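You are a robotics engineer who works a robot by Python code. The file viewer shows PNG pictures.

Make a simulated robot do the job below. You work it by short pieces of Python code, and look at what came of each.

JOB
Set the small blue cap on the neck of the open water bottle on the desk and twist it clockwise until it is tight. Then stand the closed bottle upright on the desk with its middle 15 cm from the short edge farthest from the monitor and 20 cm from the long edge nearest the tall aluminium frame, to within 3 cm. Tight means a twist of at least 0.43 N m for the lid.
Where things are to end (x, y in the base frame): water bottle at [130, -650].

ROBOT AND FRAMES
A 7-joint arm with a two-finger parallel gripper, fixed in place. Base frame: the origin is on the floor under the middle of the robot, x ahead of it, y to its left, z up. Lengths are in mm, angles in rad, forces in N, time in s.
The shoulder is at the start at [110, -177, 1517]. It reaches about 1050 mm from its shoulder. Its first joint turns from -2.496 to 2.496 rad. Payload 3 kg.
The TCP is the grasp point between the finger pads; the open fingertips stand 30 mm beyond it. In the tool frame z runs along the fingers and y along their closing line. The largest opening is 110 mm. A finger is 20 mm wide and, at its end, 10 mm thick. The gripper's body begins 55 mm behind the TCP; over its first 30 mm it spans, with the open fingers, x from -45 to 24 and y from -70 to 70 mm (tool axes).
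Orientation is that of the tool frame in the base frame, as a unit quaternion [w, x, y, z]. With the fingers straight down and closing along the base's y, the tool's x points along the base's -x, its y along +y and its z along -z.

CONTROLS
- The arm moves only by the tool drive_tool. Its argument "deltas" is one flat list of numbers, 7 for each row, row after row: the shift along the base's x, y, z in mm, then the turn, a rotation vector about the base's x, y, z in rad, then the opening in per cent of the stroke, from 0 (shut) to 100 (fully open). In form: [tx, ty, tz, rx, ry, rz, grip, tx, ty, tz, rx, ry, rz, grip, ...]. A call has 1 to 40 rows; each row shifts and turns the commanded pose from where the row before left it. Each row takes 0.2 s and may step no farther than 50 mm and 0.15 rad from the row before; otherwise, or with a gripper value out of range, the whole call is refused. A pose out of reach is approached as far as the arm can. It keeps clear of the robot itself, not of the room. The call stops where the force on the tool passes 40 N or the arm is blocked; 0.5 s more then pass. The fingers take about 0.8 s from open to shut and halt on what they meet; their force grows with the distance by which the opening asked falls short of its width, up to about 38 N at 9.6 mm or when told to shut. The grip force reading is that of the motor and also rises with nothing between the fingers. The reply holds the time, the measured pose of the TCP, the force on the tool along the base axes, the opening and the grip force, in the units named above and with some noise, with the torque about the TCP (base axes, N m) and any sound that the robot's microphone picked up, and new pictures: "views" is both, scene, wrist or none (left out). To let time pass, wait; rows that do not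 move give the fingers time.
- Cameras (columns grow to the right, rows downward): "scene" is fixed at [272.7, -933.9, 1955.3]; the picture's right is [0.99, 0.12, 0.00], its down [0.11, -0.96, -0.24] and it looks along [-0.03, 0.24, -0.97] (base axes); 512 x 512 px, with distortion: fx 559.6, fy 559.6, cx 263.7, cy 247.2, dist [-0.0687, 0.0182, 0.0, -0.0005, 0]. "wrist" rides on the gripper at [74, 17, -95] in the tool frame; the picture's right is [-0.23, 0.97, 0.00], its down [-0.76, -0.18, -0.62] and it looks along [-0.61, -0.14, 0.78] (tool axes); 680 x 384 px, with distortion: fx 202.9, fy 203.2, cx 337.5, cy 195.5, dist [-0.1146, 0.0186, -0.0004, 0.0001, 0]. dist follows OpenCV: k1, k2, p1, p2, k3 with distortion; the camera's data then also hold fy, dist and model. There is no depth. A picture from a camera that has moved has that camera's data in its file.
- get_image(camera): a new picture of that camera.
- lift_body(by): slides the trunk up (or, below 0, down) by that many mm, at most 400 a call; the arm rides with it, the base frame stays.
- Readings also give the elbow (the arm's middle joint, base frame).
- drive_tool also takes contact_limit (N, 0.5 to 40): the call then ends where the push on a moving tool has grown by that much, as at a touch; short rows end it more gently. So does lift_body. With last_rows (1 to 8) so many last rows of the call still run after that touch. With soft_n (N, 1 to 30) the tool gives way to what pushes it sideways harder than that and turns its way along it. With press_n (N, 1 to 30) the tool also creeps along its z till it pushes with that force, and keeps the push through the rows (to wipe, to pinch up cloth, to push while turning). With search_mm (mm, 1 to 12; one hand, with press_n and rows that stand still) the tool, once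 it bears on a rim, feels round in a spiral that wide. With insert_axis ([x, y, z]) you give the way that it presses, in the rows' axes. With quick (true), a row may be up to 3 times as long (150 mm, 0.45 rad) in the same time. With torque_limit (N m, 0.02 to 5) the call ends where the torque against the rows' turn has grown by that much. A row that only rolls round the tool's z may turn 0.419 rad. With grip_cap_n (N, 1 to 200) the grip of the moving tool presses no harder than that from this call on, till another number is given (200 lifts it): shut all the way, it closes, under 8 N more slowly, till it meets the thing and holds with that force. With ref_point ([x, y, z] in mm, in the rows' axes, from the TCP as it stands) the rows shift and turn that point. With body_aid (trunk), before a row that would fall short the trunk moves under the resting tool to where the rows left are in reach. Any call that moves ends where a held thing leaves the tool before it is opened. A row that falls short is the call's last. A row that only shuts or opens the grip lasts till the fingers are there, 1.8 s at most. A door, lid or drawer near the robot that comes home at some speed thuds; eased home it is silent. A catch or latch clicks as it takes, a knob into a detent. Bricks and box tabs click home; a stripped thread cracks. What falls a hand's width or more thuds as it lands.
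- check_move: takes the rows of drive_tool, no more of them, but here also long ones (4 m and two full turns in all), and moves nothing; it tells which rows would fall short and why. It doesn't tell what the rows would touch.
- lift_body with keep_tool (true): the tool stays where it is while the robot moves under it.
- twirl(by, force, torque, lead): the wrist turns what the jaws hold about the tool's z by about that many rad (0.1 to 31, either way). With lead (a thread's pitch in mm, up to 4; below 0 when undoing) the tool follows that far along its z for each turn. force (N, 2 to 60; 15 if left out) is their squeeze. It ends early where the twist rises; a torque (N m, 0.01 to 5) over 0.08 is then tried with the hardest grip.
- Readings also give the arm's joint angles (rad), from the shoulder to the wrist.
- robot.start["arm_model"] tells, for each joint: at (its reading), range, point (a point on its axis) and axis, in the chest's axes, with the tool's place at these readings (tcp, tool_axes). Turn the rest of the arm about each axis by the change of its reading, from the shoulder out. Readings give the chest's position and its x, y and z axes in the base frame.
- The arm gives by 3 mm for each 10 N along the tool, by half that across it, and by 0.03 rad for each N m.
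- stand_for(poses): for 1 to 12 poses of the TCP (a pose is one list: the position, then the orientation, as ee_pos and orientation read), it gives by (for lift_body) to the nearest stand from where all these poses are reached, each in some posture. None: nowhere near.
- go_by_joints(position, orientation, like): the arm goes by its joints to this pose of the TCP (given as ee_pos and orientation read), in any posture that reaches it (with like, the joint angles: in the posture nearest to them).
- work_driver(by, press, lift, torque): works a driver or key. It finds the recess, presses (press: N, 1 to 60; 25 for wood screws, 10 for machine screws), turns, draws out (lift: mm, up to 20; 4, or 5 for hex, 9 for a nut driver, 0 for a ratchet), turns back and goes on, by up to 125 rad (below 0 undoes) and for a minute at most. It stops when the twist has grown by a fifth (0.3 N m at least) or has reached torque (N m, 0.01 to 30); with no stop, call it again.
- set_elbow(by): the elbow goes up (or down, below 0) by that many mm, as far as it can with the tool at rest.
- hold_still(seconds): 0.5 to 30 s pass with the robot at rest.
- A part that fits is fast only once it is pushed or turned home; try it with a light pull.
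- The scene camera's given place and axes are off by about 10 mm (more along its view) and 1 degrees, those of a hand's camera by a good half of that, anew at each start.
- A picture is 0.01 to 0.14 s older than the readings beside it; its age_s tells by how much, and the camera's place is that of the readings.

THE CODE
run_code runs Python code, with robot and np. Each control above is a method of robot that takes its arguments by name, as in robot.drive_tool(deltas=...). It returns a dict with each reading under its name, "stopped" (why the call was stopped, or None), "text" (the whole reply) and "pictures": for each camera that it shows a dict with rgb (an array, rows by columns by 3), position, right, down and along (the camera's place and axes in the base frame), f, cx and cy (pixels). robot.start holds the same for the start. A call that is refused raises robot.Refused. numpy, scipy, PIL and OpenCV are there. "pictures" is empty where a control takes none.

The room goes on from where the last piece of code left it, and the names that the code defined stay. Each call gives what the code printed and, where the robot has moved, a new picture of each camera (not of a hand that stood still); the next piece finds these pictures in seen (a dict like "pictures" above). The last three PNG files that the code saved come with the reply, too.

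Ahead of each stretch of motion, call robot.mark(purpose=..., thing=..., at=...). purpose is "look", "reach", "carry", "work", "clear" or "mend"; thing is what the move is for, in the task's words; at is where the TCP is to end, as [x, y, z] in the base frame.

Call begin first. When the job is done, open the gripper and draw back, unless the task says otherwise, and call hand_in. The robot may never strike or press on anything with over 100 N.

Request:
begin()

```text
The code runs in /workdir/runs/start0.
clock: 0.0
ee_pos: [534.5, -306.8, 984.0]
orientation: [-0.001, 0.0, 1.0, 0.001]
contact_force: [-0.2, 0.3, -0.3]
moment: [0.0, 0.02, 0.0]
width: 110.3
finger_force: 0.1
joint angles: [0.044, 0.124, 0.585, 0.485, 1.333, -0.688, 0.342]
elbow: [331.4, -375.8, 1187.6]
trunk travel left (down, up): [-823.0, 67.0]
chest position: [2.2, -4.1, 1430.8]
chest axes: [[1.0, 0.0, -0.0013], [0.0, 1.0, 0.002], [0.0013, -0.002, 1.0]]
at 0 s; pictures: scene, wrist
```

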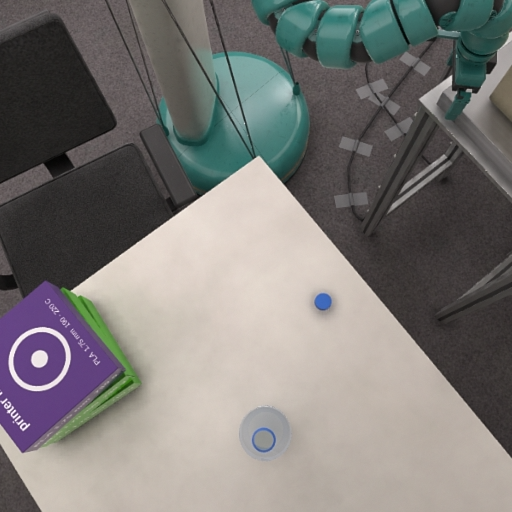

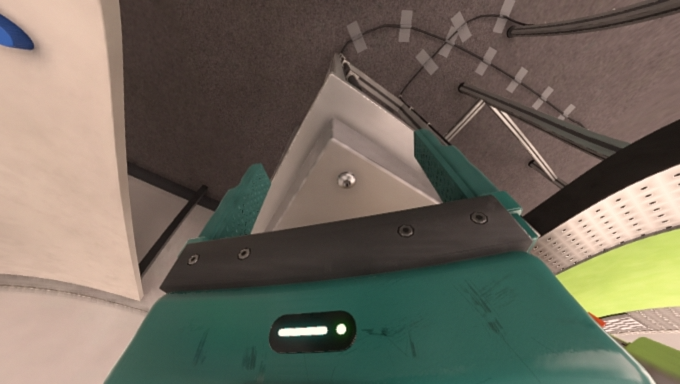

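```python
s=robot.start
for k,v in s.items():
    if k!='pictures': print(k,':',v)
for c,p in s['pictures'].items():
    print(c,{k:v for k,v in p.items() if k!='rgb'})
from PIL import Image
im=Image.fromarray(s['pictures']['scene']['rgb'])
im.resize((1280,1280),Image.LANCZOS).save('scene0.png')
im.crop((220,270,360,480)).resize((840,1260),Image.BICUBIC).save('crop0.png')
Image.fromarray(s['pictures']['wrist']['rgb']).resize((1360,768),Image.LANCZOS).save('w0.png')
print([m for m in dir(robot) if not m.startswith('_')])
```

```text
stopped : None
text : clock: 0.0
ee_pos: [534.5, -306.8, 984.0]
orientation: [-0.001, 0.0, 1.0, 0.001]
contact_force: [-0.2, 0.3, -0.3]
moment: [0.0, 0.02, 0.0]
width: 110.3
finger_force: 0.1
joint angles: [0.044, 0.124, 0.585, 0.485, 1.333, -0.688, 0.342]
elbow: [331.4, -375.8, 1187.6]
trunk travel left (down, up): [-823.0, 67.0]
chest position: [2.2, -4.1, 1430.8]
chest axes: [[1.0, 0.0, -0.0013], [0.0, 1.0, 0.002], [0.0013, -0.002, 1.0]]
clock : 0.0
ee_pos : [534.5, -306.8, 984.0]
orientation : [-0.001, 0.0, 1.0, 0.001]
contact_force : [-0.2, 0.3, -0.3]
moment : [0.0, 0.02, 0.0]
width : 110.3
finger_force : 0.1
joint angles : [0.044, 0.124, 0.585, 0.485, 1.333, -0.688, 0.342]
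elbow : [331.4, -375.8, 1187.6]
trunk travel left (down, up) : [-823.0, 67.0]
chest position : [2.2, -4.1, 1430.8]
chest axes : [[1.0, 0.0, -0.0013], [0.0, 1.0, 0.002], [0.0013, -0.002, 1.0]]
arm_model : {'at': [0.04381, 0.12444, 0.58538, 0.48503, 1.33378, -0.68731, 0.34278], 'range': [[-2.46091, 2.46091], [-0.41888, 0.64577], [-0.62832, 0.62832], [-0.29671, 0.64577], [-2.86234, 2.86234], [-0.68068, 0.68068], [-3.00197, 3.00197]], 'point': [[108.0, -174.1, 85.6], [132.4, -175.6, -127.1], [174.5, -213.7, -238.2], [329.9, -374.6, -244.0], [384.0, -355.2, -213.2], [532.3, -302.5, -248.4], [532.4, -302.7, -308.4]], 'axis': [[0.0013, -0.002, -1.0], [-0.1314, -2.9971, 0.0059], [-1.8594, 0.0801, -0.7324], [-1.4158, -1.4899, 3.4316], [0.8301, 0.2974, 0.4716], [1.007, -2.8259, 0.0097], [0.0013, -0.003, -1.0]], 'slides': [False, False, False, False, False, False, False], 'tcp': [532.5, -303.1, -443.4], 'tool_axes': [[-1.0, 0.0004, -0.0013], [0.0004, 1.0, -0.003], [0.0013, -0.003, -1.0]]}
scene {'position': array([ 272.7, -933.9, 1955.3]), 'right': array([0.9931, 0.117 , 0.    ]), 'down': array([ 0.1135, -0.9634, -0.243 ]), 'along': array([-0.0284,  0.2413, -0.97  ]), 'f': 559.6, 'cx': 263.7, 'cy': 247.2, 'fy': 559.6, 'dist': array([-0.0687,  0.0182,  0.    , -0.0005,  0.    ]), 'model': 'radial', 'age_s': 0.056}
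wrist {'position': array([ 459.6, -289.8, 1081. ]), 'right': array([2.277e-01, 9.738e-01, 3.000e-04]), 'down': array([ 0.7628, -0.1785,  0.6216]), 'along': array([ 0.6053, -0.1413, -0.7834]), 'f': 202.9, 'cx': 337.5, 'cy': 195.5, 'fy': 203.2, 'dist': array([-1.146e-01,  1.860e-02, -4.000e-04,  1.000e-04,  0.000e+00]), 'model': 'radial', 'age_s': 0.028}
['Refused', 'start']
at 0 s; pictures: scene0.png, crop0.png, w0.png
```

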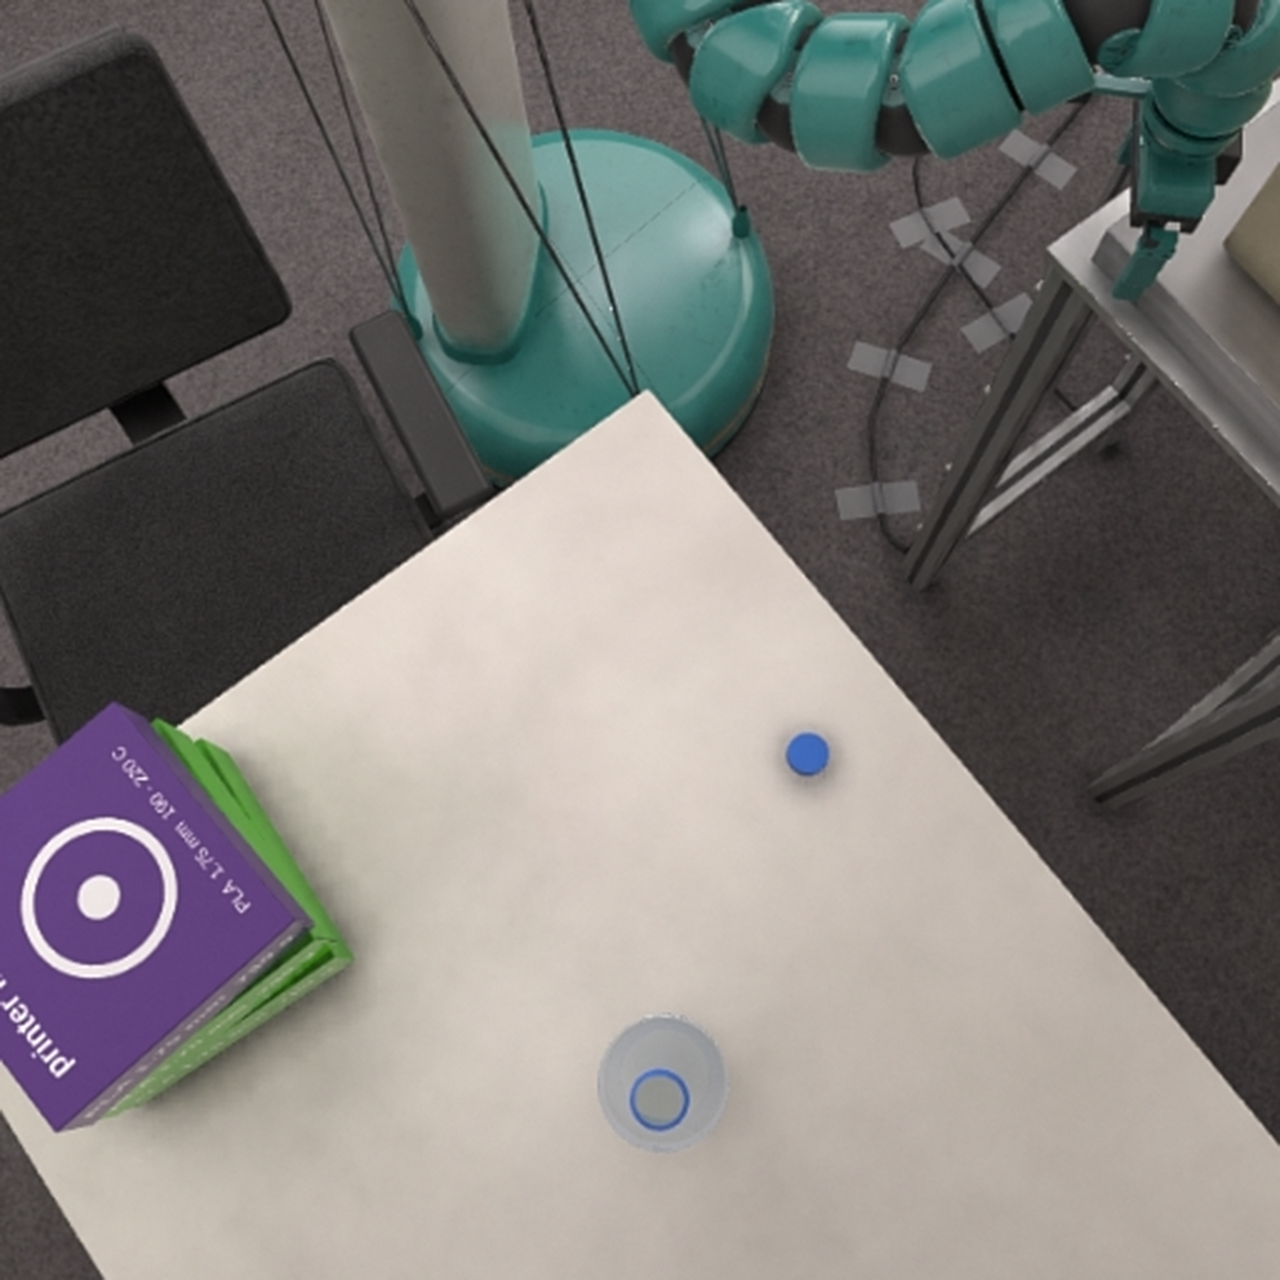

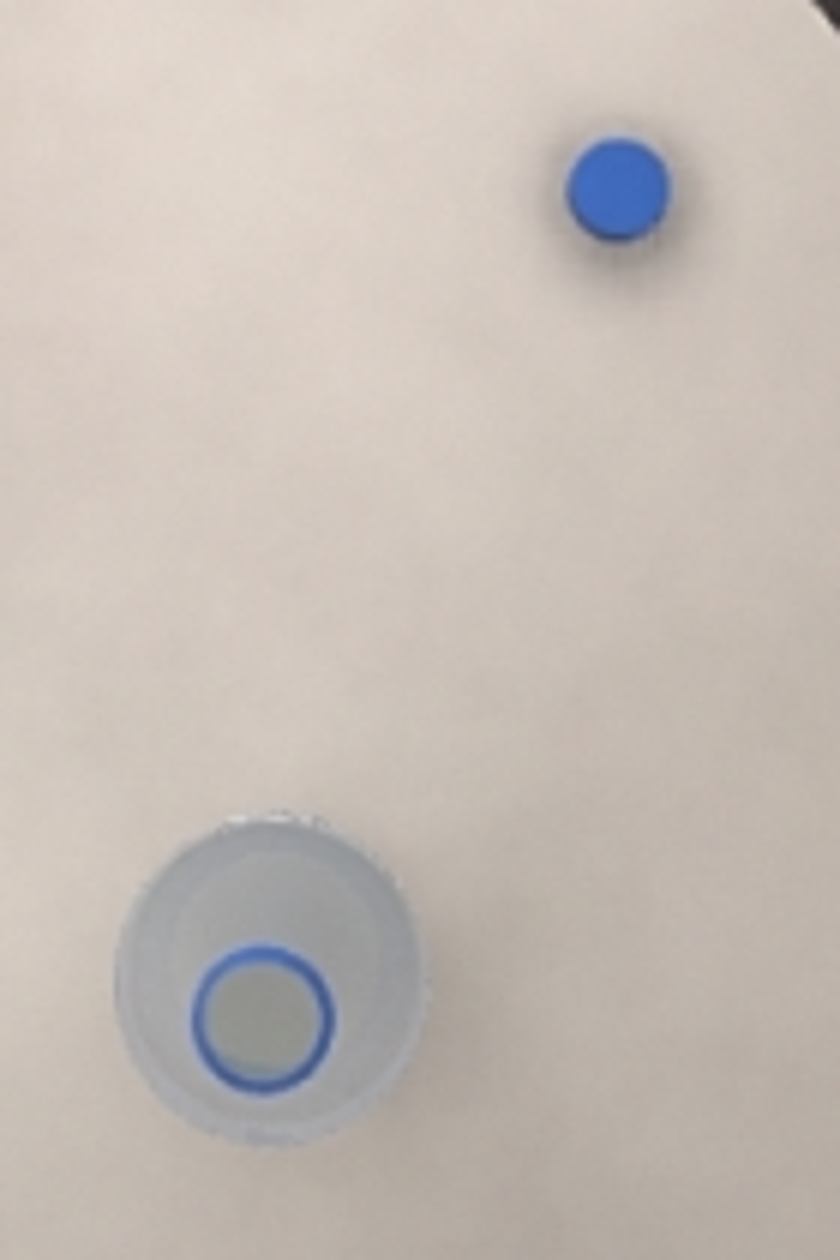

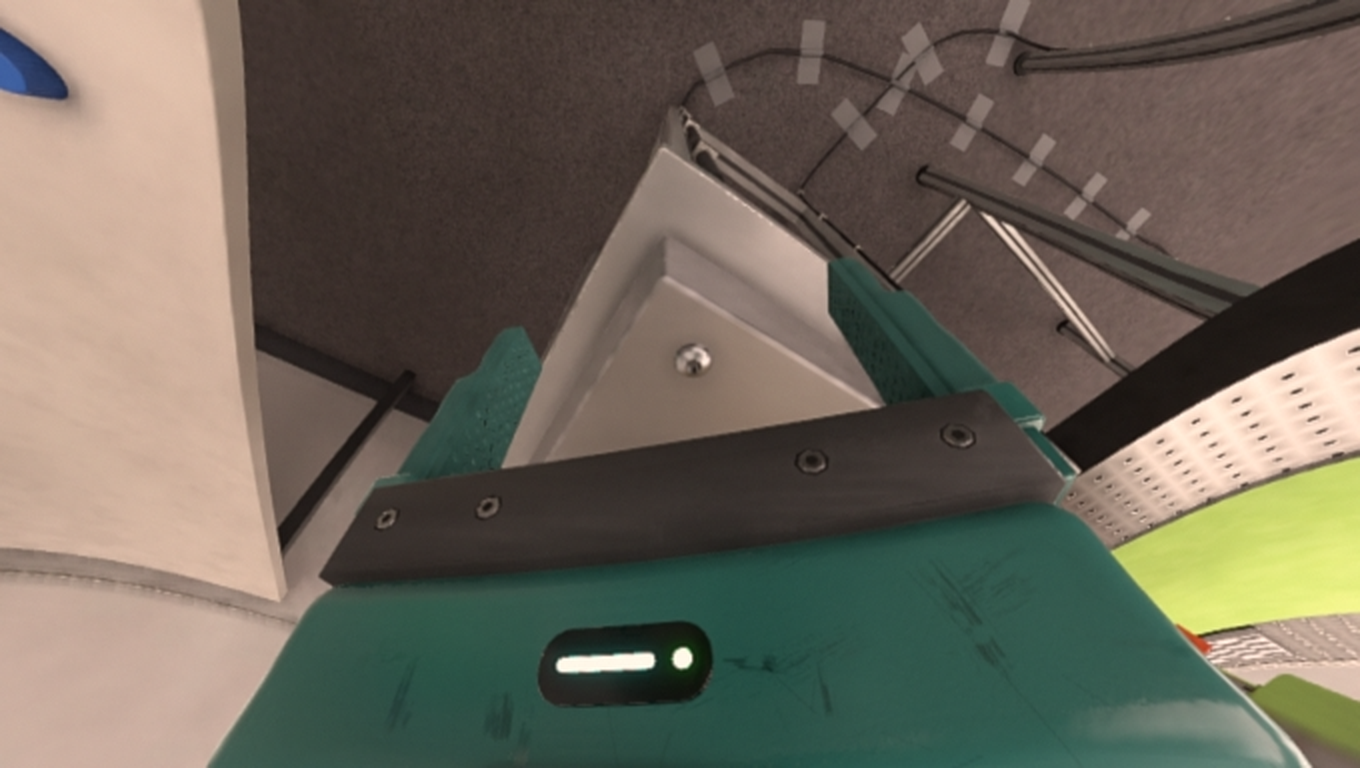

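```python
import cv2
from scipy.spatial.transform import Rotation as Rot
from scipy.optimize import least_squares
np.set_printoptions(precision=3,suppress=True,linewidth=150)
def proj(p,X):
    X=np.atleast_2d(np.array(X,float))-p['position']
    x=X@p['right']/(X@p['along']); y=X@p['down']/(X@p['along'])
    k1,k2,p1,p2,k3=p['dist']; r2=x*x+y*y; R=1+k1*r2+k2*r2*r2+k3*r2**3
    xd=x*R+2*p1*x*y+p2*(r2+2*x*x); yd=y*R+p1*(r2+2*y*y)+2*p2*x*y
    return np.stack([p['f']*xd+p['cx'],p['fy']*yd+p['cy']],-1)
def ray(p,u,v):
    def f(q):
        return proj(p,p['position']+p['along']+q[0]*p['right']+q[1]*p['down'])[0]-[u,v]
    q=least_squares(f,[(u-p['cx'])/p['f'],(v-p['cy'])/p['fy']]).x
    d=p['along']+q[0]*p['right']+q[1]*p['down']
    return d/np.linalg.norm(d)
def atz(p,u,v,z):
    d=ray(p,u,v); return p['position']+d*(z-p['position'][2])/d[2]
def tri(obs):
    A=np.zeros((3,3));b=np.zeros(3)
    for p,u,v in obs:
        d=ray(p,u,v);M=np.eye(3)-np.outer(d,d);A+=M;b+=M@p['position']
    X=np.linalg.solve(A,b)
    return X,[np.linalg.norm(np.cross(X-p['position'],ray(p,u,v))) for p,u,v in obs]
S0=s['pictures']['scene'];W0=s['pictures']['wrist']
print(tri([(S0,322.7,301),(W0,0,32)]))
for z in (700,720,740,760,780,800,850,900):
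    c=atz(S0,258,155.5,z);a=atz(S0,72,289,z);b=atz(S0,511,457,z)
    ea=(a-c)/np.linalg.norm(a-c);eb=(b-c)/np.linalg.norm(b-c)
    t=np.array([130,-650,z])-c
    print(z,c,ea,eb,ea@eb,t@ea,t@eb,'cap',atz(S0,322.7,301,z+12), 'bottle',atz(S0,263.5,439.5,z+200))
Image.fromarray(W0['rgb']).crop((0,0,170,96)).resize((1360,768),Image.BICUBIC).save('w0.png')
```

```text
(array([ 354.858, -733.251,  760.81 ]), [np.float64(23.974562785742314), np.float64(23.974562785742098)])
700 [ 195.527 -396.398  700.   ] [-0.716 -0.699 -0.   ] [ 0.707 -0.708 -0.   ] -0.011260693676538043 224.03476123630574 133.17412078768683 cap [ 382.049 -732.495  712.   ] bottle [  283.296 -1026.401   900.   ]
720 [ 196.756 -404.962  720.   ] [-0.716 -0.699  0.   ] [ 0.707 -0.708  0.   ] -0.011260693676538234 218.9327654681093 126.2449778264926 cap [ 380.29  -735.735  732.   ] bottle [  283.095 -1024.648   920.   ]
740 [ 197.986 -413.526  740.   ] [-0.716 -0.699  0.   ] [ 0.707 -0.708  0.   ] -0.011260693676538345 213.83076969991296 119.3158348652983 cap [ 378.531 -738.975  752.   ] bottle [  282.894 -1022.895   940.   ]
760 [ 199.215 -422.089  760.   ] [-0.716 -0.699  0.   ] [ 0.707 -0.708  0.   ] -0.011260693676538345 208.72877393171663 112.38669190410408 cap [ 376.772 -742.215  772.   ] bottle [  282.693 -1021.142   960.   ]
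780 [ 200.445 -430.653  780.   ] [-0.716 -0.699  0.   ] [ 0.707 -0.708  0.   ] -0.011260693676538045 203.62677816352027 105.45754894290982 cap [ 375.013 -745.455  792.   ] bottle [  282.492 -1019.389   980.   ]
800 [ 201.674 -439.217  800.   ] [-0.716 -0.699  0.   ] [ 0.707 -0.708 -0.   ] -0.011260693676538312 198.5247823953239 98.52840598171557 cap [ 373.254 -748.694  812.   ] bottle [  282.292 -1017.636  1000.   ]
850 [ 204.748 -460.626  850.   ] [-0.716 -0.699  0.   ] [ 0.707 -0.708  0.   ] -0.011260693676538345 185.76979297483308 81.20554857872999 cap [ 368.857 -756.794  862.   ] bottle [  281.79  -1013.253  1050.   ]
900 [ 207.822 -482.035  900.   ] [-0.716 -0.699  0.   ] [ 0.707 -0.708  0.   ] -0.011260693676538234 173.01480355434217 63.882691175744306 cap [ 364.459 -764.894  912.   ] bottle [  281.288 -1008.87   1100.   ]
at 0 s; pictures: w0.png
```

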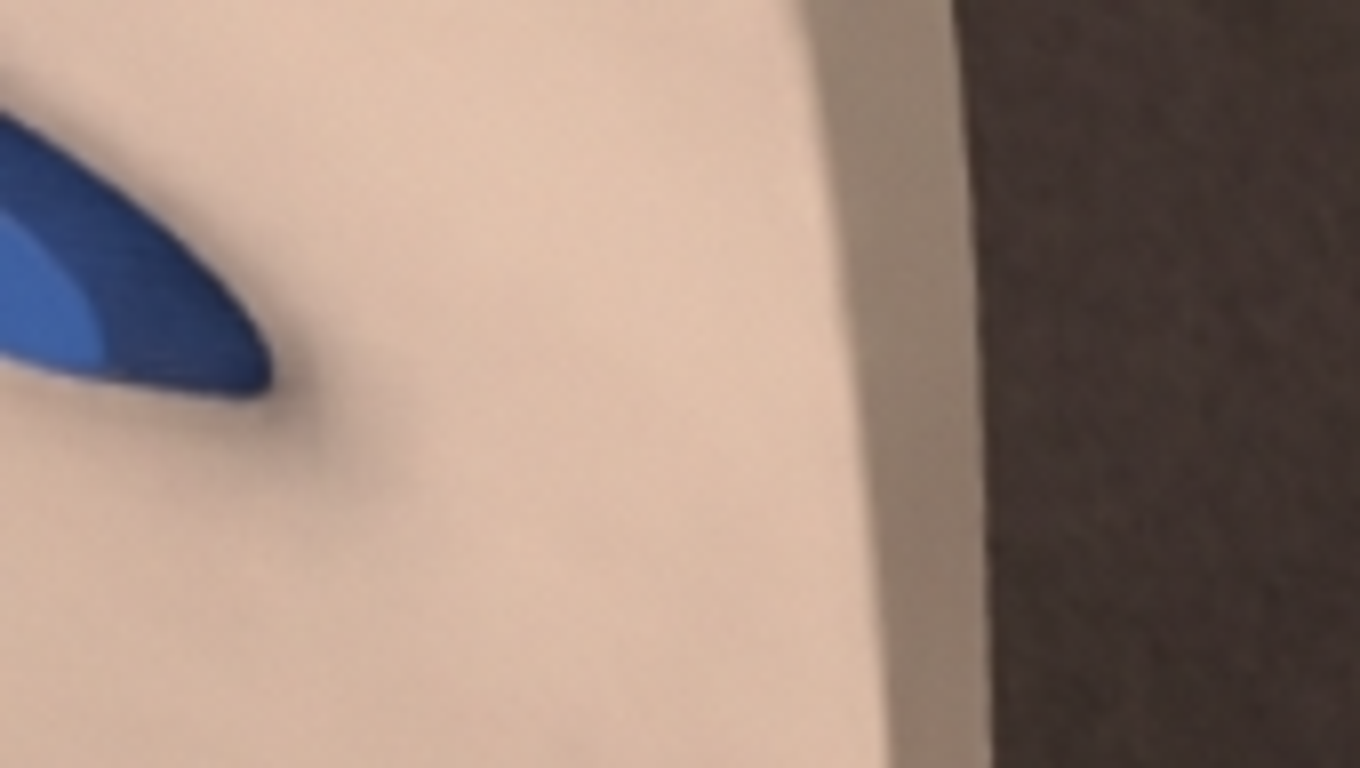

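```python
for z in (720,740,760,780,800):
    c=atz(S0,258,155.5,z);b=atz(S0,511,457,z);eb=(b-c)/np.linalg.norm(b-c);n=np.array([eb[1],-eb[0],0])
    print(z,[round((atz(W0,u,v,z)-c)@n,1) for u,v in [(100.5,0),(110.8,95),(121,200),(139,297)]], [round((atz(W0,u,v,z)-[130,-650,z])@n,1) for u,v in [(100.5,0),(110.8,95),(121,200),(139,297)]])
    print('   capbottom',[atz(W0,u/8-.5,v/8-.5,z)[:2] for u,v in [(4,112),(130,197),(230,295),(272,370),(250,398)]])
am=s['arm_model']
def fk(q,chest=None,axes=None):
    chest=np.array(s['chest position'] if chest is None else chest); A=np.array(s['chest axes'] if axes is None else axes).T
    R=np.eye(3);t=np.zeros(3);pts=[]
    for i in range(7):
        p=np.array(am['point'][i]);a=np.array(am['axis'][i])
        pts.append(A@(R@p+t)+chest)
        Ri=Rot.from_rotvec(a*(q[i]-am['at'][i])).as_matrix()
        t=R@(p-Ri@p)+t;R=R@Ri
    return A@(R@np.array(am['tcp'])+t)+chest, A@R@np.array(am['tool_axes']).T, np.array(pts)
print(fk(s['joint angles']))
def Rdown(yaw): return Rot.from_rotvec([0,0,yaw])*Rot.from_quat([0,1,0,0])
def wxyz(R): q=R.as_quat(); return [q[3],q[0],q[1],q[2]]
def toR(q): return Rot.from_quat([q[1],q[2],q[3],q[0]])
for yaw in (-1.5,0,1,2):
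    r=robot.stand_for(poses=[[370,-735,780]+wxyz(Rdown(yaw)),[283,-1020,1050]+wxyz(Rdown(yaw)),[283,-1020,1120]+wxyz(Rdown(yaw)),[130,-650,1050]+wxyz(Rdown(yaw))])
    print(yaw,r['text'])
for yaw in (-1.5,0,1,2):
    print(yaw,robot.check_move(deltas=[-164,-428,-60,0,0,yaw,70, 0,0,-140,0,0,0,70, 0,0,330,0,0,0,70,-87,-285,0,0,0,0,70,0,0,-70,0,0,0,70])['text'])
```

```text
720 [np.float64(57.1), np.float64(60.2), np.float64(63.4), np.float64(69.7)] [np.float64(-163.3), np.float64(-160.2), np.float64(-157.0), np.float64(-150.7)]
   capbottom [array([ 304.434, -751.197]), array([ 313.059, -747.829]), array([ 323.586, -750.543]), array([ 331.751, -758.444]), array([ 333.959, -768.153])]
740 [np.float64(33.9), np.float64(36.9), np.float64(39.9), np.float64(45.8)] [np.float64(-181.3), np.float64(-178.3), np.float64(-175.3), np.float64(-169.4)]
   capbottom [array([ 313.03 , -725.635]), array([ 321.178, -722.453]), array([ 331.121, -725.017]), array([ 338.834, -732.48 ]), array([ 340.919, -741.652])]
760 [np.float64(10.8), np.float64(13.5), np.float64(16.3), np.float64(22.0)] [np.float64(-199.2), np.float64(-196.5), np.float64(-193.7), np.float64(-188.0)]
   capbottom [array([ 321.627, -700.073]), array([ 329.297, -697.078]), array([ 338.657, -699.491]), array([ 345.917, -706.516]), array([ 347.88, -715.15])]
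780 [np.float64(-12.4), np.float64(-9.8), np.float64(-7.2), np.float64(-1.9)] [np.float64(-217.2), np.float64(-214.6), np.float64(-212.0), np.float64(-206.7)]
   capbottom [array([ 330.223, -674.511]), array([ 337.415, -671.702]), array([ 346.192, -673.965]), array([ 353.   , -680.553]), array([ 354.841, -688.648])]
800 [np.float64(-35.5), np.float64(-33.1), np.float64(-30.7), np.float64(-25.7)] [np.float64(-235.2), np.float64(-232.8), np.float64(-230.3), np.float64(-225.4)]
   capbottom [array([ 338.82 , -648.949]), array([ 345.534, -646.327]), array([ 353.728, -648.439]), array([ 360.083, -654.589]), array([ 361.802, -662.147])]
(array([ 533.402, -306.482,  985.511]), array([[-1.   , -0.   , -0.003],
       [ 0.   ,  1.   , -0.002],
       [ 0.003, -0.002, -1.   ]]), array([[ 110.311, -178.371, 1515.911],
       [ 134.435, -179.45 , 1303.177],
       [ 176.236, -217.33 , 1191.888],
       [ 331.634, -378.2  , 1185.241],
       [ 385.816, -358.887, 1215.953],
       [ 534.051, -306.168, 1180.511],
       [ 533.89 , -306.28 , 1120.511]]))
-1.5 by: None
0 by: None
1 by: None
2 by: None
-1.5 would fall short: row 2, 4, 5 (row 2: the arm can't take that pose from this posture; short by 33.0 mm and 0.0 rad; no clear posture reaches the last pose from here; with body_aid the robot looks for a place from which the rows are in reach)
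0 would fall short: row 2, 4, 5 (row 2: the arm can't take that pose from this posture; short by 33.0 mm and 0.0 rad; no clear posture reaches the last pose from here; with body_aid the robot looks for a place from which the rows are in reach)
1 would fall short: row 2, 4, 5 (row 2: the arm can't take that pose from this posture; short by 33.0 mm and 0.0 rad; no clear posture reaches the last pose from here; with body_aid the robot looks for a place from which the rows are in reach)
2 would fall short: row 1, 2, 3, 4, 5 (row 1: joint 7 at its end (1 is at the shoulder); short by 16.0 mm and 0.07 rad; no clear posture reaches the last pose from here; with body_aid the robot looks for a place from which the rows are in reach)
at 0 s; pictures: scene, wrist
```

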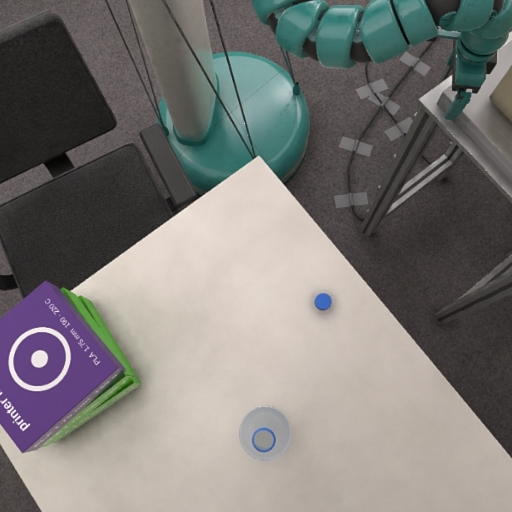

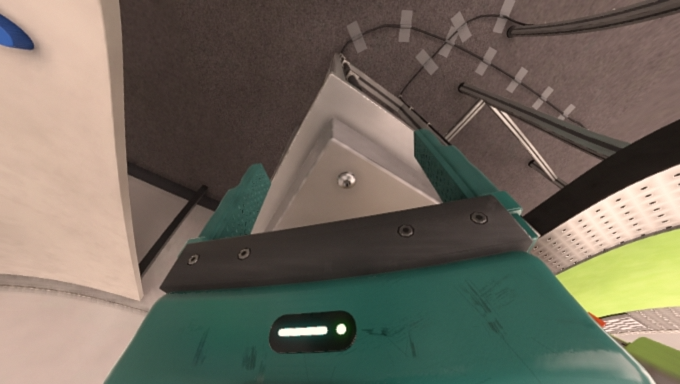

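```python
rng_=np.array(am['range'])
P_=np.array(am['point']);AX_=np.array(am['axis']);AT_=np.array(am['at'])
def rod(v):
    return cv2.Rodrigues(np.asarray(v,float))[0]
def fk(q,dz=0):
    chest=np.array(s['chest position'])+[0,0,dz]; A=np.array(s['chest axes']).T
    R=np.eye(3);t=np.zeros(3);pts=[]
    for i in range(7):
        p=P_[i]
        pts.append(A@(R@p+t)+chest)
        Ri=rod(AX_[i]*(q[i]-AT_[i]))
        t=R@(p-Ri@p)+t;R=R@Ri
    return A@(R@np.array(am['tcp'])+t)+chest, A@R@np.array(am['tool_axes']).T, np.array(pts)
from scipy.optimize import minimize
rs=np.random.RandomState(0)
import time
t0=time.time()
for z in (800,850,900,950,1000,1050,1100,1150,1200,1300):
    best=None
    for k in range(6):
        q0=rs.uniform(rng_[:,0],rng_[:,1]) if k else np.clip(AT_,rng_[:,0],rng_[:,1])
        def con(q):
            p,R,_=fk(q);return [(p[2]-z)/500,R[0,2],R[1,2]]
        r=minimize(lambda q:-np.linalg.norm(fk(q)[0][:2]-[110,-178])/500,q0,method='SLSQP',bounds=rng_,constraints=[{'type':'eq','fun':con}])
        if r.success and fk(r.x)[1][2,2]<0 and (best is None or r.fun<best.fun):best=r
    print(z,-best.fun*500,best.x)
print(time.time()-t0)
for P in ([360,-725,785],[283,-1020,1050],[265,-1000,1050],[260,-980,1050],[250,-950,1050],[240,-900,1050],[220,-850,1050],[130,-650,1050]):
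    print(P,robot.stand_for(poses=[P+wxyz(Rdown(0))])['text'])
```

```text
800 469.1785870363199 [ 0.39   0.158  0.12   0.243  0.215 -0.487  0.343]
850 500.1159389653179 [ 0.483  0.194  0.124  0.243  0.207 -0.524  0.343]
900 524.2283762866809 [ 0.641  0.229  0.127  0.243  0.196 -0.558 -1.511]
950 542.277863855546 [ 0.68   0.262  0.13   0.243  0.186 -0.591  0.402]
1000 555.0777102248829 [ 0.684  0.295  0.132  0.243  0.174 -0.624  0.403]
1050 562.9443223470932 [ 0.676  0.326  0.133  0.244  0.16  -0.655  0.403]
1100 566.0336945832294 [ 0.685  0.362  0.135  0.236  0.14  -0.681  0.41 ]
1150 562.2675119223467 [ 0.661  0.414  0.132  0.197  0.094 -0.681  0.421]
1200 549.3960909166209 [-2.461  0.469  0.126  0.158  0.046 -0.681  0.359]
1300 496.3905839091637 [ 2.453  0.403  0.44   0.099 -2.862  0.575 -0.946]
6.774582862854004
[360, -725, 785] by: -200.0
[283, -1020, 1050] by: None
[265, -1000, 1050] by: None
[260, -980, 1050] by: None
[250, -950, 1050] by: None
[240, -900, 1050] by: None
[220, -850, 1050] by: -200.0
[130, -650, 1050] by: None
at 0 s; pictures: scene, wrist
```

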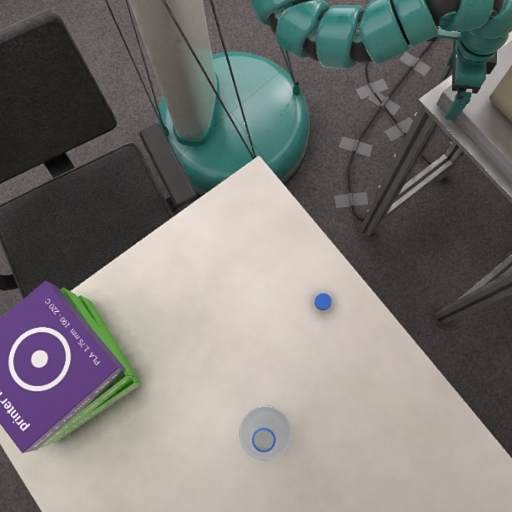

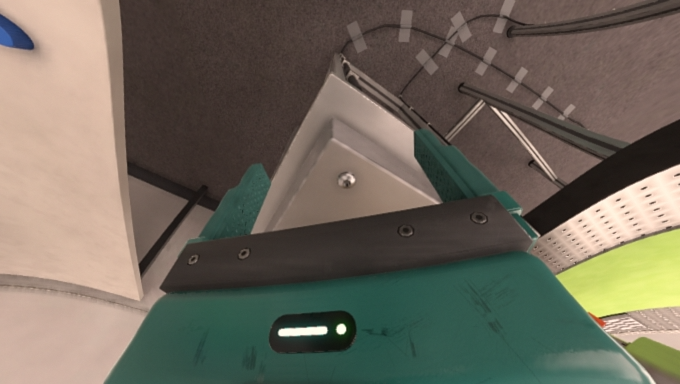

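```python
SH=np.array([110,-178.])
t0=time.time()
az=np.radians(-80)
for z in (1000,1050,1090,1130):
    row=[]
    for r_ in (400,470,520,560,600,640,680,720,760):
        P=list(SH+r_*np.array([np.cos(az),np.sin(az)]))+[z]
        row.append((r_,robot.stand_for(poses=[P+wxyz(Rdown(0))])['by']))
    print(z,row,round(time.time()-t0))
```

```text
1000 [(400, 0.0), (470, 0.0), (520, 0.0), (560, 0.0), (600, 0.0), (640, -100.0), (680, -200.0), (720, None), (760, None)] 1
1050 [(400, None), (470, None), (520, None), (560, None), (600, 0.0), (640, -100.0), (680, -200.0), (720, None), (760, None)] 2
1090 [(400, None), (470, None), (520, None), (560, None), (600, 0.0), (640, 0.0), (680, -200.0), (720, None), (760, None)] 3
1130 [(400, None), (470, None), (520, None), (560, None), (600, 0.0), (640, 0.0), (680, -100.0), (720, None), (760, None)] 4
at 0 s; pictures: scene, wrist
```

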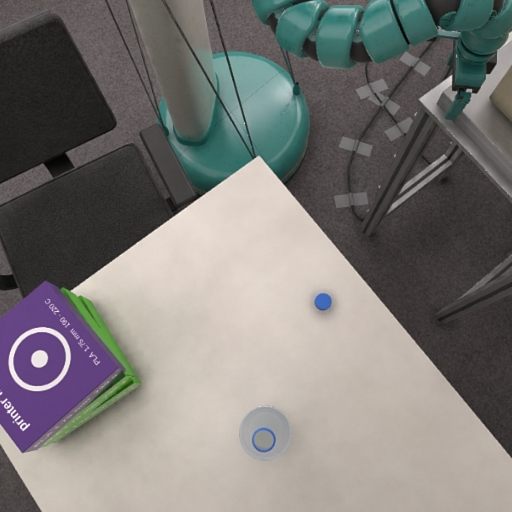

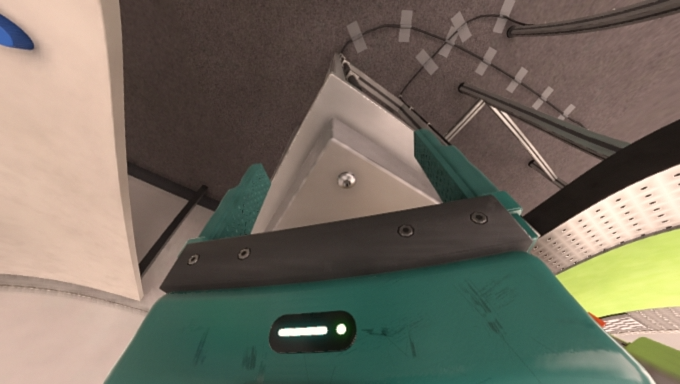

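```python
N_=np.round(np.linalg.norm(AX_,axis=1)).astype(int);U_=AX_/np.linalg.norm(AX_,axis=1)[:,None]
d_=U_[0].copy();J_=[];prev=P_[0]
for i in range(7):
    if N_[i]==1: J_.append((i,P_[i]));print(i,d_,U_[i]);prev=P_[i];continue
    dirs=[rod(U_[i]*AT_[i]*k)@d_ for k in range(N_[i]+1)]
    A=np.stack([dirs[0],sum(dirs[1:-1])],1)
    (L,D),res,_,_=np.linalg.lstsq(A,P_[i]-prev,rcond=None);print(i,L,D,res)
    for k in range(N_[i]): J_.append((i,P_[i]-D*sum(dirs[k+1:-1],np.zeros(3))))
    d_=dirs[-1];prev=P_[i]
def fk(q,dz=0):
    chest=np.array(s['chest position'])+[0,0,dz]; A=np.array(s['chest axes']).T
    R=np.eye(3);t=np.zeros(3);pts=[]
    Rs=[rod(U_[i]*(q[i]-AT_[i])) for i in range(7)]
    for i,p in J_:
        pts.append(R@p+t)
        Ri=Rs[i]
        t=R@(p-Ri@p)+t;R=R@Ri
    return A@(R@np.array(am['tcp'])+t)+chest, A@R@np.array(am['tool_axes']).T, np.array(pts)@A.T+chest
print(fk(AT_)[2])
t0=time.time()
for z in (780,850,900,950,1000,1025,1050,1075,1100,1150,1200,1300,1400):
  out=[]
  for sg in (1,-1):
    best=None
    for k in range(3):
        q0=np.clip(AT_+(rs.randn(7)*.2 if k else 0),rng_[:,0],rng_[:,1])
        def con(q):
            p,R,_=fk(q);return [(p[2]-z)/500,R[0,2],R[1,2]]
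        r=minimize(lambda q:sg*np.linalg.norm(fk(q)[0][:2]-SH)/500,q0,method='SLSQP',bounds=rng_,constraints=[{'type':'eq','fun':con}])
        if r.success and fk(r.x)[1][2,2]<0 and (best is None or r.fun<best.fun):best=r
    out.append((round(abs(best.fun)*500),best.x) if best is not None else None)
  print(z,out)
print(time.time()-t0)
```

```text
0 [ 0.001 -0.002 -1.   ] [ 0.001 -0.002 -1.   ]
1 84.87446401915764 65.18608389639371 [0.]
2 65.14708955759723 65.16357217119462 [0.]
3 65.12108081571388 65.14708522587739 [0.]
4 [0.83  0.297 0.471] [0.83  0.297 0.472]
5 59.14910940511317 65.150620969937 [0.]
6 [ 0.001 -0.003 -1.   ] [ 0.001 -0.003 -1.   ]
[[ 110.311 -178.371 1515.911]
 [ 110.311 -178.388 1431.037]
 [ 118.394 -178.743 1366.354]
 [ 134.435 -179.446 1303.177]
 [ 158.18  -180.487 1242.52 ]
 [ 176.39  -217.324 1191.946]
 [ 182.996 -277.65  1168.328]
 [ 217.097 -332.284 1158.505]
 [ 270.823 -368.597 1164.751]
 [ 331.783 -378.212 1185.622]
 [ 385.923 -358.874 1216.39 ]
 [ 435.064 -341.327 1244.245]
 [ 495.257 -319.907 1231.495]
 [ 534.177 -306.103 1181.103]
 [ 534.199 -306.183 1121.102]]
780 [(104, array([ 0.066, -0.233,  0.628,  0.646,  0.826, -0.477,  0.343])), (591, array([ 0.372,  0.359,  0.001,  0.008,  0.001, -0.37 ,  0.571]))]
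850 [(231, array([-0.   , -0.085,  0.628,  0.646,  1.186, -0.564,  0.343])), (631, array([ 0.88 ,  0.401, -0.   ,  0.009,  0.   , -0.414,  0.22 ]))]
900 [(277, array([-2.133, -0.014,  0.628,  0.646,  1.366, -0.605,  0.698])), (653, array([ 0.879,  0.43 , -0.   ,  0.01 ,  0.   , -0.443,  0.076]))]
950 [(308, array([-2.136,  0.049,  0.628,  0.646,  1.532, -0.638,  0.599])), (670, array([ 0.871,  0.458,  0.   ,  0.01 ,  0.   , -0.472,  0.643]))]
1000 [(326, array([-2.091,  0.108,  0.628,  0.646,  1.697, -0.667,  0.393])), (683, array([ 0.885,  0.485, -0.   ,  0.011,  0.   , -0.5  ,  0.422]))]
1025 [(332, array([-2.119,  0.136,  0.628,  0.646,  1.781, -0.68 ,  0.852])), (688, array([-0.605,  0.498,  0.005,  0.014,  0.001, -0.516,  0.351]))]
1050 [(583, array([-0.887,  0.292,  0.628,  0.215,  0.753, -0.681,  0.48 ])), (693, array([ 0.706,  0.513,  0.004,  0.01 ,  0.   , -0.527,  0.385]))]
1075 [(594, array([-1.479,  0.342,  0.628,  0.184,  0.587, -0.681,  0.715])), (696, array([ 0.637,  0.526,  0.   ,  0.012,  0.   , -0.542,  0.517]))]
1100 [(600, array([ 0.771,  0.387,  0.628,  0.161,  0.439, -0.681,  0.139])), (698, array([ 2.461,  0.539,  0.023,  0.013, -0.002, -0.556,  3.002]))]
1150 [(603, array([-0.583,  0.47 ,  0.628,  0.132,  0.173, -0.681,  1.983])), (698, array([-2.461,  0.548,  0.015,  0.043, -0.002, -0.606, -0.993]))]
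1200 [(654, array([-2.315,  0.618,  0.416,  0.01 , -0.213, -0.6  ,  2.883])), (696, array([-1.742,  0.593,  0.001,  0.013, -0.   , -0.611,  2.81 ]))]
1300 [(662, array([-1.903,  0.646, -0.249,  0.038,  0.193, -0.681,  0.393])), (680, array([-1.658,  0.646, -0.   ,  0.019,  0.   , -0.671,  2.991]))]
1400 [None, None]
11.974538087844849
at 0 s; pictures: none, as the robot has not moved
```

```python
print('frame corner',tri([(S0,420,98),(W0,331,72)]))
def Rtilt(az,tilt,roll=0):
    # fingers tilted outward along azimuth az; camera on the robot side for roll=0
    return Rot.from_rotvec([0,0,az])*Rot.from_rotvec([0,-tilt,0])*Rot.from_quat([0,1,0,0])*Rot.from_rotvec([0,0,roll])
def ik(P,R,q0,dz=0,w=0.5):
    Rm=R.as_matrix()
    def f(q):
        p,Rq,_=fk(q,dz)
        return np.r_[p-P,300*Rot.from_matrix(Rq@Rm.T).as_rotvec(),w*(q-q0)*N_]
    r=least_squares(f,np.clip(q0,rng_[:,0]+1e-4,rng_[:,1]-1e-4),bounds=(rng_[:,0],rng_[:,1]))
    return r.x,np.linalg.norm(r.fun[:6])
az=np.radians(-80)
for z in (1030,):
  for tilt in (35,45,55,70,90):
    print('z',z,'tilt',tilt)
    q=AT_.copy()
    for r_ in (540,600,650,750,840,870):
        P=np.r_[SH+r_*np.array([np.cos(az),np.sin(az)]),z]
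        q,e=ik(P,Rtilt(az,np.radians(tilt)),q)
        print('   ',r_,q,round(e,1),fk(q)[2][9])
```

```text
frame corner (array([ 504.1  , -305.505,  898.099]), [np.float64(27.450273551348282), np.float64(27.450273551348346)])
z 1030 tilt 35
    540 [ 1.201  0.085  0.628  0.535  1.029 -0.499  0.713] 0.0 [  16.455 -438.009 1181.858]
    600 [ 1.03   0.118  0.574  0.448  0.909 -0.495  0.528] 0.0 [  54.905 -472.64  1171.072]
    650 [ 0.93   0.165  0.518  0.374  0.781 -0.485  0.353] 0.0 [  94.212 -501.795 1167.435]
    750 [ 0.973  0.313  0.321  0.216  0.379 -0.423  0.002] 0.0 [ 178.999 -571.065 1192.473]
    840 [ 1.396  0.48  -0.    -0.012  0.    -0.25  -0.   ] 22.5 [ 191.924 -641.701 1280.677]
    870 [ 1.397  0.481 -0.    -0.013  0.    -0.237 -0.   ] 48.9 [ 191.943 -641.794 1280.931]
z 1030 tilt 45
    540 [ 1.263  0.048  0.601  0.564  0.819 -0.45   0.776] 0.0 [   8.38  -410.612 1155.973]
    600 [ 1.088  0.082  0.555  0.48   0.76  -0.436  0.615] 0.0 [  41.961 -447.808 1147.904]
    650 [ 0.981  0.124  0.508  0.408  0.694 -0.421  0.454] 0.0 [  76.668 -478.064 1144.055]
    750 [ 0.954  0.257  0.351  0.256  0.444 -0.368  0.086] 0.0 [ 159.23  -544.936 1159.084]
    840 [ 1.396  0.467  0.001 -0.017  0.001 -0.181 -0.001] 2.0 [ 191.15  -636.962 1261.121]
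    870 [ 1.397  0.468 -0.    -0.019  0.    -0.171 -0.   ] 29.1 [ 191.166 -637.432 1262.682]
z 1030 tilt 55
    540 [ 1.28   0.008  0.554  0.574  0.552 -0.399  0.812] 0.0 [   7.614 -381.381 1122.814]
    600 [ 1.115  0.047  0.52   0.495  0.546 -0.377  0.687] 0.0 [  36.615 -422.503 1119.49 ]
    650 [ 1.011  0.089  0.482  0.426  0.532 -0.355  0.544] 0.0 [  67.376 -454.766 1117.778]
    750 [ 0.964  0.215  0.349  0.28   0.421 -0.299  0.168] 0.0 [ 144.785 -522.3   1129.269]
    840 [ 1.215  0.382  0.121  0.083  0.177 -0.177 -0.094] 0.0 [ 194.503 -604.247 1195.98 ]
    870 [ 1.396  0.453 -0.    -0.025  0.001 -0.096 -0.001] 15.0 [ 190.046 -631.078 1240.639]
z 1030 tilt 70
    540 [ 1.219 -0.045  0.47   0.553  0.097 -0.303  0.914] 0.0 [  14.545 -340.859 1073.721]
    600 [ 1.088  0.004  0.456  0.484  0.142 -0.276  0.845] 0.0 [  38.013 -387.849 1076.267]
    650 [ 0.994  0.049  0.44   0.419  0.185 -0.246  0.745] 0.0 [  63.776 -423.947 1079.483]
    750 [ 0.952  0.175  0.336  0.277  0.272 -0.173  0.321] 0.0 [ 135.558 -494.937 1092.096]
    840 [ 1.246  0.332  0.097  0.107  0.234 -0.071 -0.135] 0.0 [ 186.101 -578.201 1145.499]
    870 [ 1.397  0.426 -0.    -0.036 -0.002  0.029  0.002] 8.4 [ 187.602 -617.313 1202.84 ]
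z 1030 tilt 90
    540 [ 0.777 -0.132  0.628  0.457 -0.648 -0.305  1.96 ] 0.0 [  -4.856 -354.053 1088.882]
    600 [ 0.639 -0.088  0.599  0.382 -0.668 -0.253  1.983] 0.0 [  23.312 -391.018 1083.441]
    650 [ 0.539 -0.039  0.57   0.308 -0.765 -0.197  2.033] 0.0 [  55.183 -418.814 1077.656]
    750 [ 0.87   0.169  0.32   0.196 -2.082 -0.059  2.645] 0.0 [ 147.022 -478.934 1059.193]
    840 [ 1.33   0.319  0.017  0.062 -2.862 -0.115  2.9  ] 23.7 [ 193.54  -560.848 1112.72 ]
    870 [ 1.449  0.368 -0.057 -0.003 -2.862 -0.147  2.841] 38.8 [ 193.697 -585.757 1146.371]
at 0 s; pictures: none, as the robot has not moved
```

```python
print(proj(S0,[[534.5,-366.8,954],[534.5,-246.8,954],[534.5,-376.8,1039],[0,0,0]]))
im.crop((400,0,512,140)).resize((896,1120),Image.BICUBIC).save('crop0.png')
from scipy.spatial.transform import Slerp
def rows_path(P0,R0,g0,ctrl,R1,g1,step=40,astep=0.12,rot_span=(0,1),g_span=(0,1),nmin=3):
    # Bezier path through control points, eased
    C=np.array([P0]+list(ctrl),float)
    def bez(t):
        Q=C.copy()
        while len(Q)>1:Q=Q[:-1]*(1-t)+Q[1:]*t
        return Q[0]
    ts=np.linspace(0,1,400);pts=np.array([bez(t) for t in ts]);L=np.r_[0,np.cumsum(np.linalg.norm(np.diff(pts,axis=0),axis=1))]
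    Rf=R1 if callable(R1) else (lambda a,sl=Slerp([0,1],Rot.concatenate([R0,R1])):sl(a))
    for n in range(nmin,41):
        u=np.linspace(0,1,n+1);e=0.5*u+0.5*(3*u*u-2*u**3)
        Ps=np.stack([np.interp(e*L[-1],L,pts[:,k]) for k in range(3)],1)
        Rs=[Rf(np.clip((a-rot_span[0])/(rot_span[1]-rot_span[0]),0,1)) for a in e];Rs[0]=R0
        gs=g0+(g1-g0)*np.clip((e-g_span[0])/(g_span[1]-g_span[0]),0,1)
        rows=np.array([np.r_[Ps[i+1]-Ps[i],(Rs[i+1]*Rs[i].inv()).as_rotvec(),gs[i+1]] for i in range(n)])
        if np.linalg.norm(rows[:,:3],axis=1).max()<=step and np.linalg.norm(rows[:,3:6],axis=1).max()<=astep:break
    return rows
def flat(rows): return [float(x) for x in np.asarray(rows).ravel()]
last=s
def pose(r=None):
    r=r or last
    return np.array(r['ee_pos']),toR(r['orientation'])
azb=np.arctan2(-1000+178,260-110);print(np.degrees(azb))
ub=np.array([np.cos(azb),np.sin(azb)])
PA=np.r_[SH+620*ub,1050];RA=Rtilt(azb,np.radians(55))
P0,R0=pose()
rows=rows_path(P0,R0,100,[[430,-450,1000],np.r_[SH+470*ub,1040]],RA,70,)
rows=rows_path(P0,R0,100,[[430,-450,1000],np.r_[SH+470*ub,1040],PA],RA,70)
print(len(rows),PA,robot.check_move(deltas=flat(rows))['text'])
```

```text
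[[427.891 109.655]
 [429.922  57.209]
 [440.61   92.464]
 [221.382 127.915]]
-79.6583547055211
19 [ 221.301 -787.928 1050.   ] would fall short: row 7, 8, 9, 10, 11, 12, 13 (row 7: joint 3, 4 at its end (1 is at the shoulder); short by 24.0 mm and 0.07 rad; another posture of the arm reaches the last pose; with body_aid the robot looks for a place from which the rows are in reach)
at 0 s; pictures: scene, wrist, crop0.png
```

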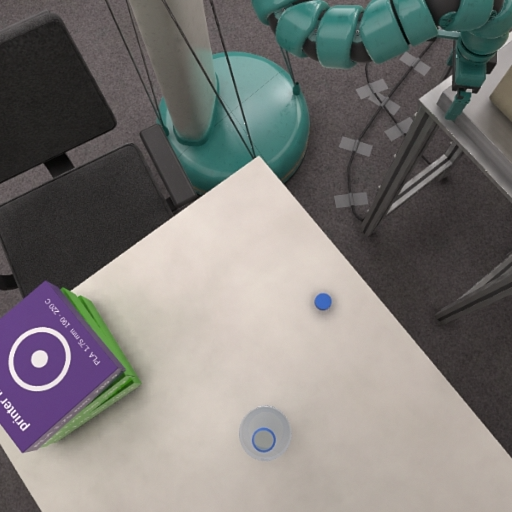

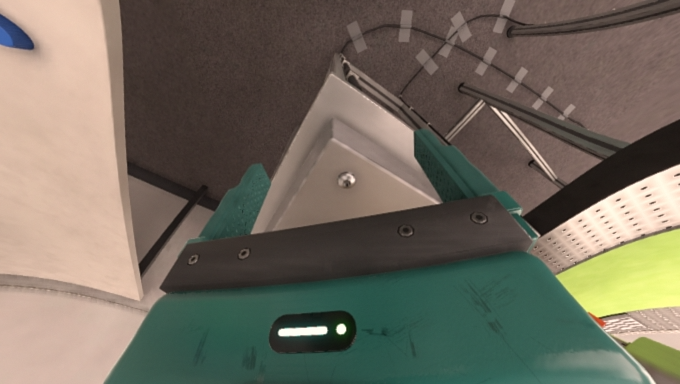

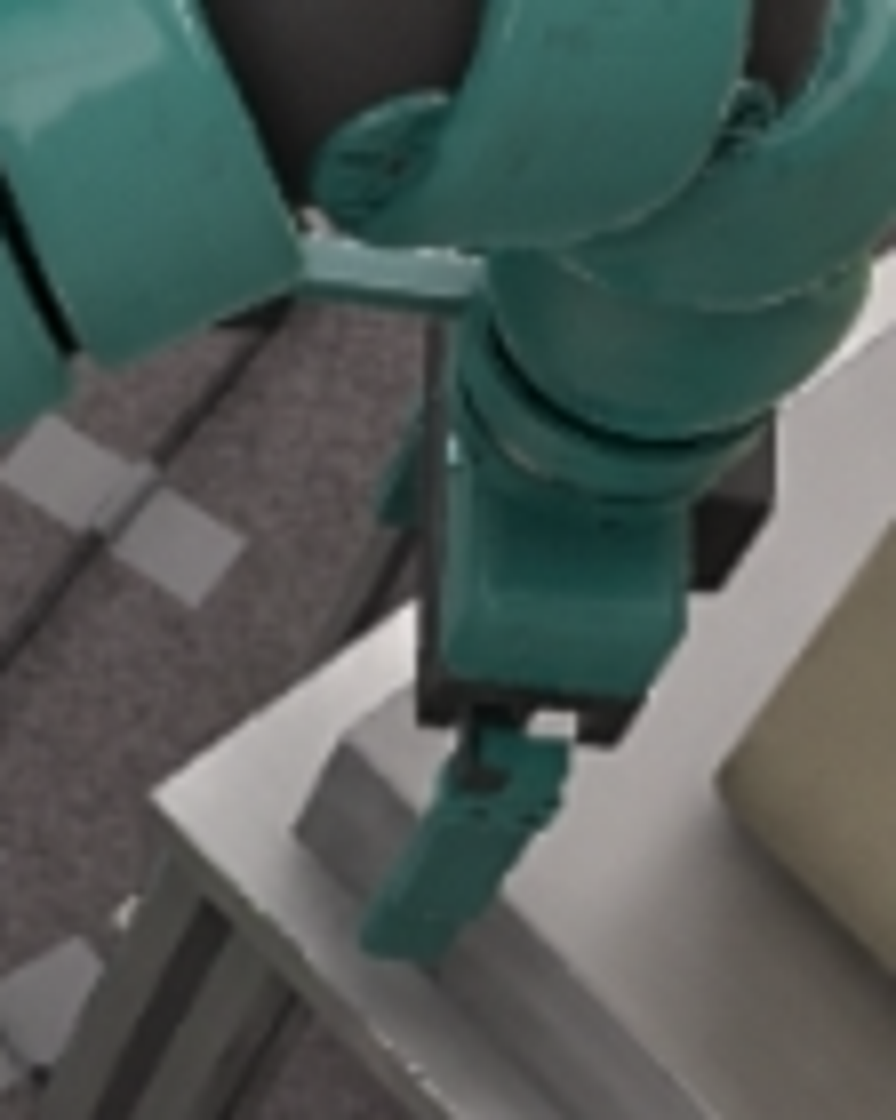

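```python
def adj(p,x):
    R=rod(x[:3]);q=dict(p)
    for k in ('right','down','along'):q[k]=R@p[k]
    q['position']=p['position']+x[3:6];return q
def f(x):
    S=adj(S0,x);zd=x[6]
    c=atz(S,258,155.5,zd);a=atz(S,72,289,zd);b=atz(S,511,457,zd)
    ea=(a-c)/np.linalg.norm(a-c);eb=(b-c)/np.linalg.norm(b-c);t=np.array([130,-650,zd])-c;n=np.array([eb[1],-eb[0],0])
    return np.r_[proj(S,[534.5,-371.8,954])[0]-[449.3,119.3],x[:3]/0.02,x[3:6]/10,(t@ea-200)/6,(t@eb-150)/6,ea@eb/0.004,[(atz(W0,u,v,zd)-c)@n/12 for u,v in [(100.5,0),(121,200)]]]
r=least_squares(f,np.r_[np.zeros(6),750],x_scale=[.01]*3+[10]*4);xs=r.x;print(xs,r.fun)
S1=adj(S0,xs)
print('cap',atz(S1,322.7,301,770),'ring',atz(S1,263.5,439.5,1050),'boxes',atz(S1,141,385,750),atz(S1,125,369,1000),atz(S1,46,281,1000))
B=atz(S1,263.5,439.5,1050)
azb=np.arctan2(*(B[:2]-SH)[::-1]);ub=np.array([np.cos(azb),np.sin(azb)]);print(np.degrees(azb),np.linalg.norm(B[:2]-SH))
PA=np.r_[SH+650*ub,1040];RA=Rtilt(azb,np.radians(55))
def Rf(a): return Rtilt(azb*a,np.radians(55)*a**1.5)
rows=rows_path(P0,R0,100,[[490,-520,990],[290,-680,1020],PA],Rf,70)
print(len(rows),PA,robot.check_move(deltas=flat(rows))['text'])
```

```text
[  0.018   0.022   0.015  -8.772  -4.82  -14.083 755.416] [-0.623  0.294  0.902  1.114  0.737 -0.877 -0.482 -1.408 -1.458  0.485 -1.267 -0.204  0.513]
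cap [ 337.993 -726.274  770.   ] ring [  254.045 -1000.669  1050.   ] boxes [ -17.46  -948.344  750.   ] [  10.163 -924.393 1000.   ] [-157.513 -795.535 1000.   ]
-80.06848767212853 835.185039877852
19 [ 222.106 -818.26  1040.   ] every row is in reach
at 0 s; pictures: scene, wrist
```

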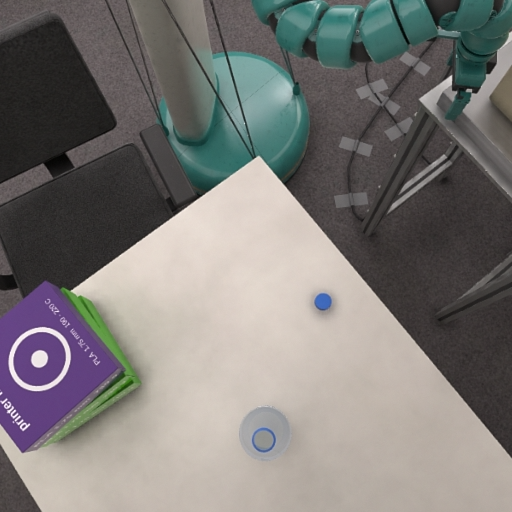

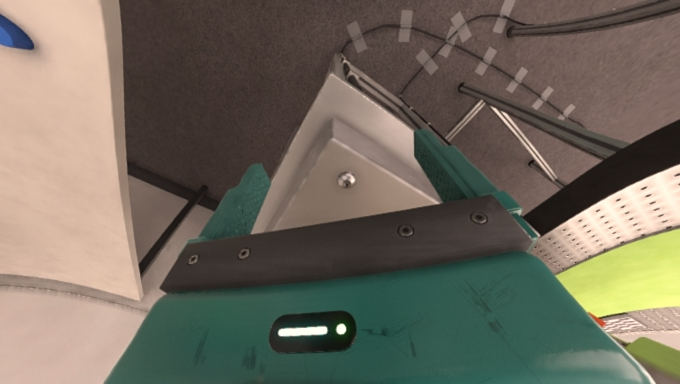

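```python
LOG=[]
def go(rows,**kw):
    global last
    kw.setdefault('views','both')
    last=robot.drive_tool(deltas=flat(rows),**kw);LOG.append(last);print(last['text']);return last
def big(p,name,box=None,k=2):
    I=Image.fromarray(p['rgb'])
    if box:I=I.crop(box)
    I.resize((I.width*k,I.height*k),Image.BICUBIC).save(name)
robot.mark(purpose='reach',thing='open water bottle',at=[float(x) for x in PA])
rA=go(rows)
big(rA['pictures']['wrist'],'w.png')
```

```text
clock: 4.9
ee_pos: [222.0, -818.3, 1042.3]
orientation: [0.354, 0.571, 0.679, -0.297]
contact_force: [0.6, -0.4, -0.6]
moment: [-0.02, 0.0, -0.02]
width: 78.0
finger_force: 0.0
joint angles: [1.019, 0.091, 0.503, 0.438, 0.56, -0.367, 0.572]
elbow: [63.4, -455.0, 1127.3]
joints allow a turn about the tool's z of: [3.665, -3.665]
trunk travel left (down, up): [-823.0, 67.0]
chest position: [0.0, -5.1, 1430.5]
chest axes: [[1.0, 0.0, -0.0002], [0.0, 1.0, 0.0028], [0.0002, -0.0028, 1.0]]
at 5 s; pictures: scene, wrist, w.png
```

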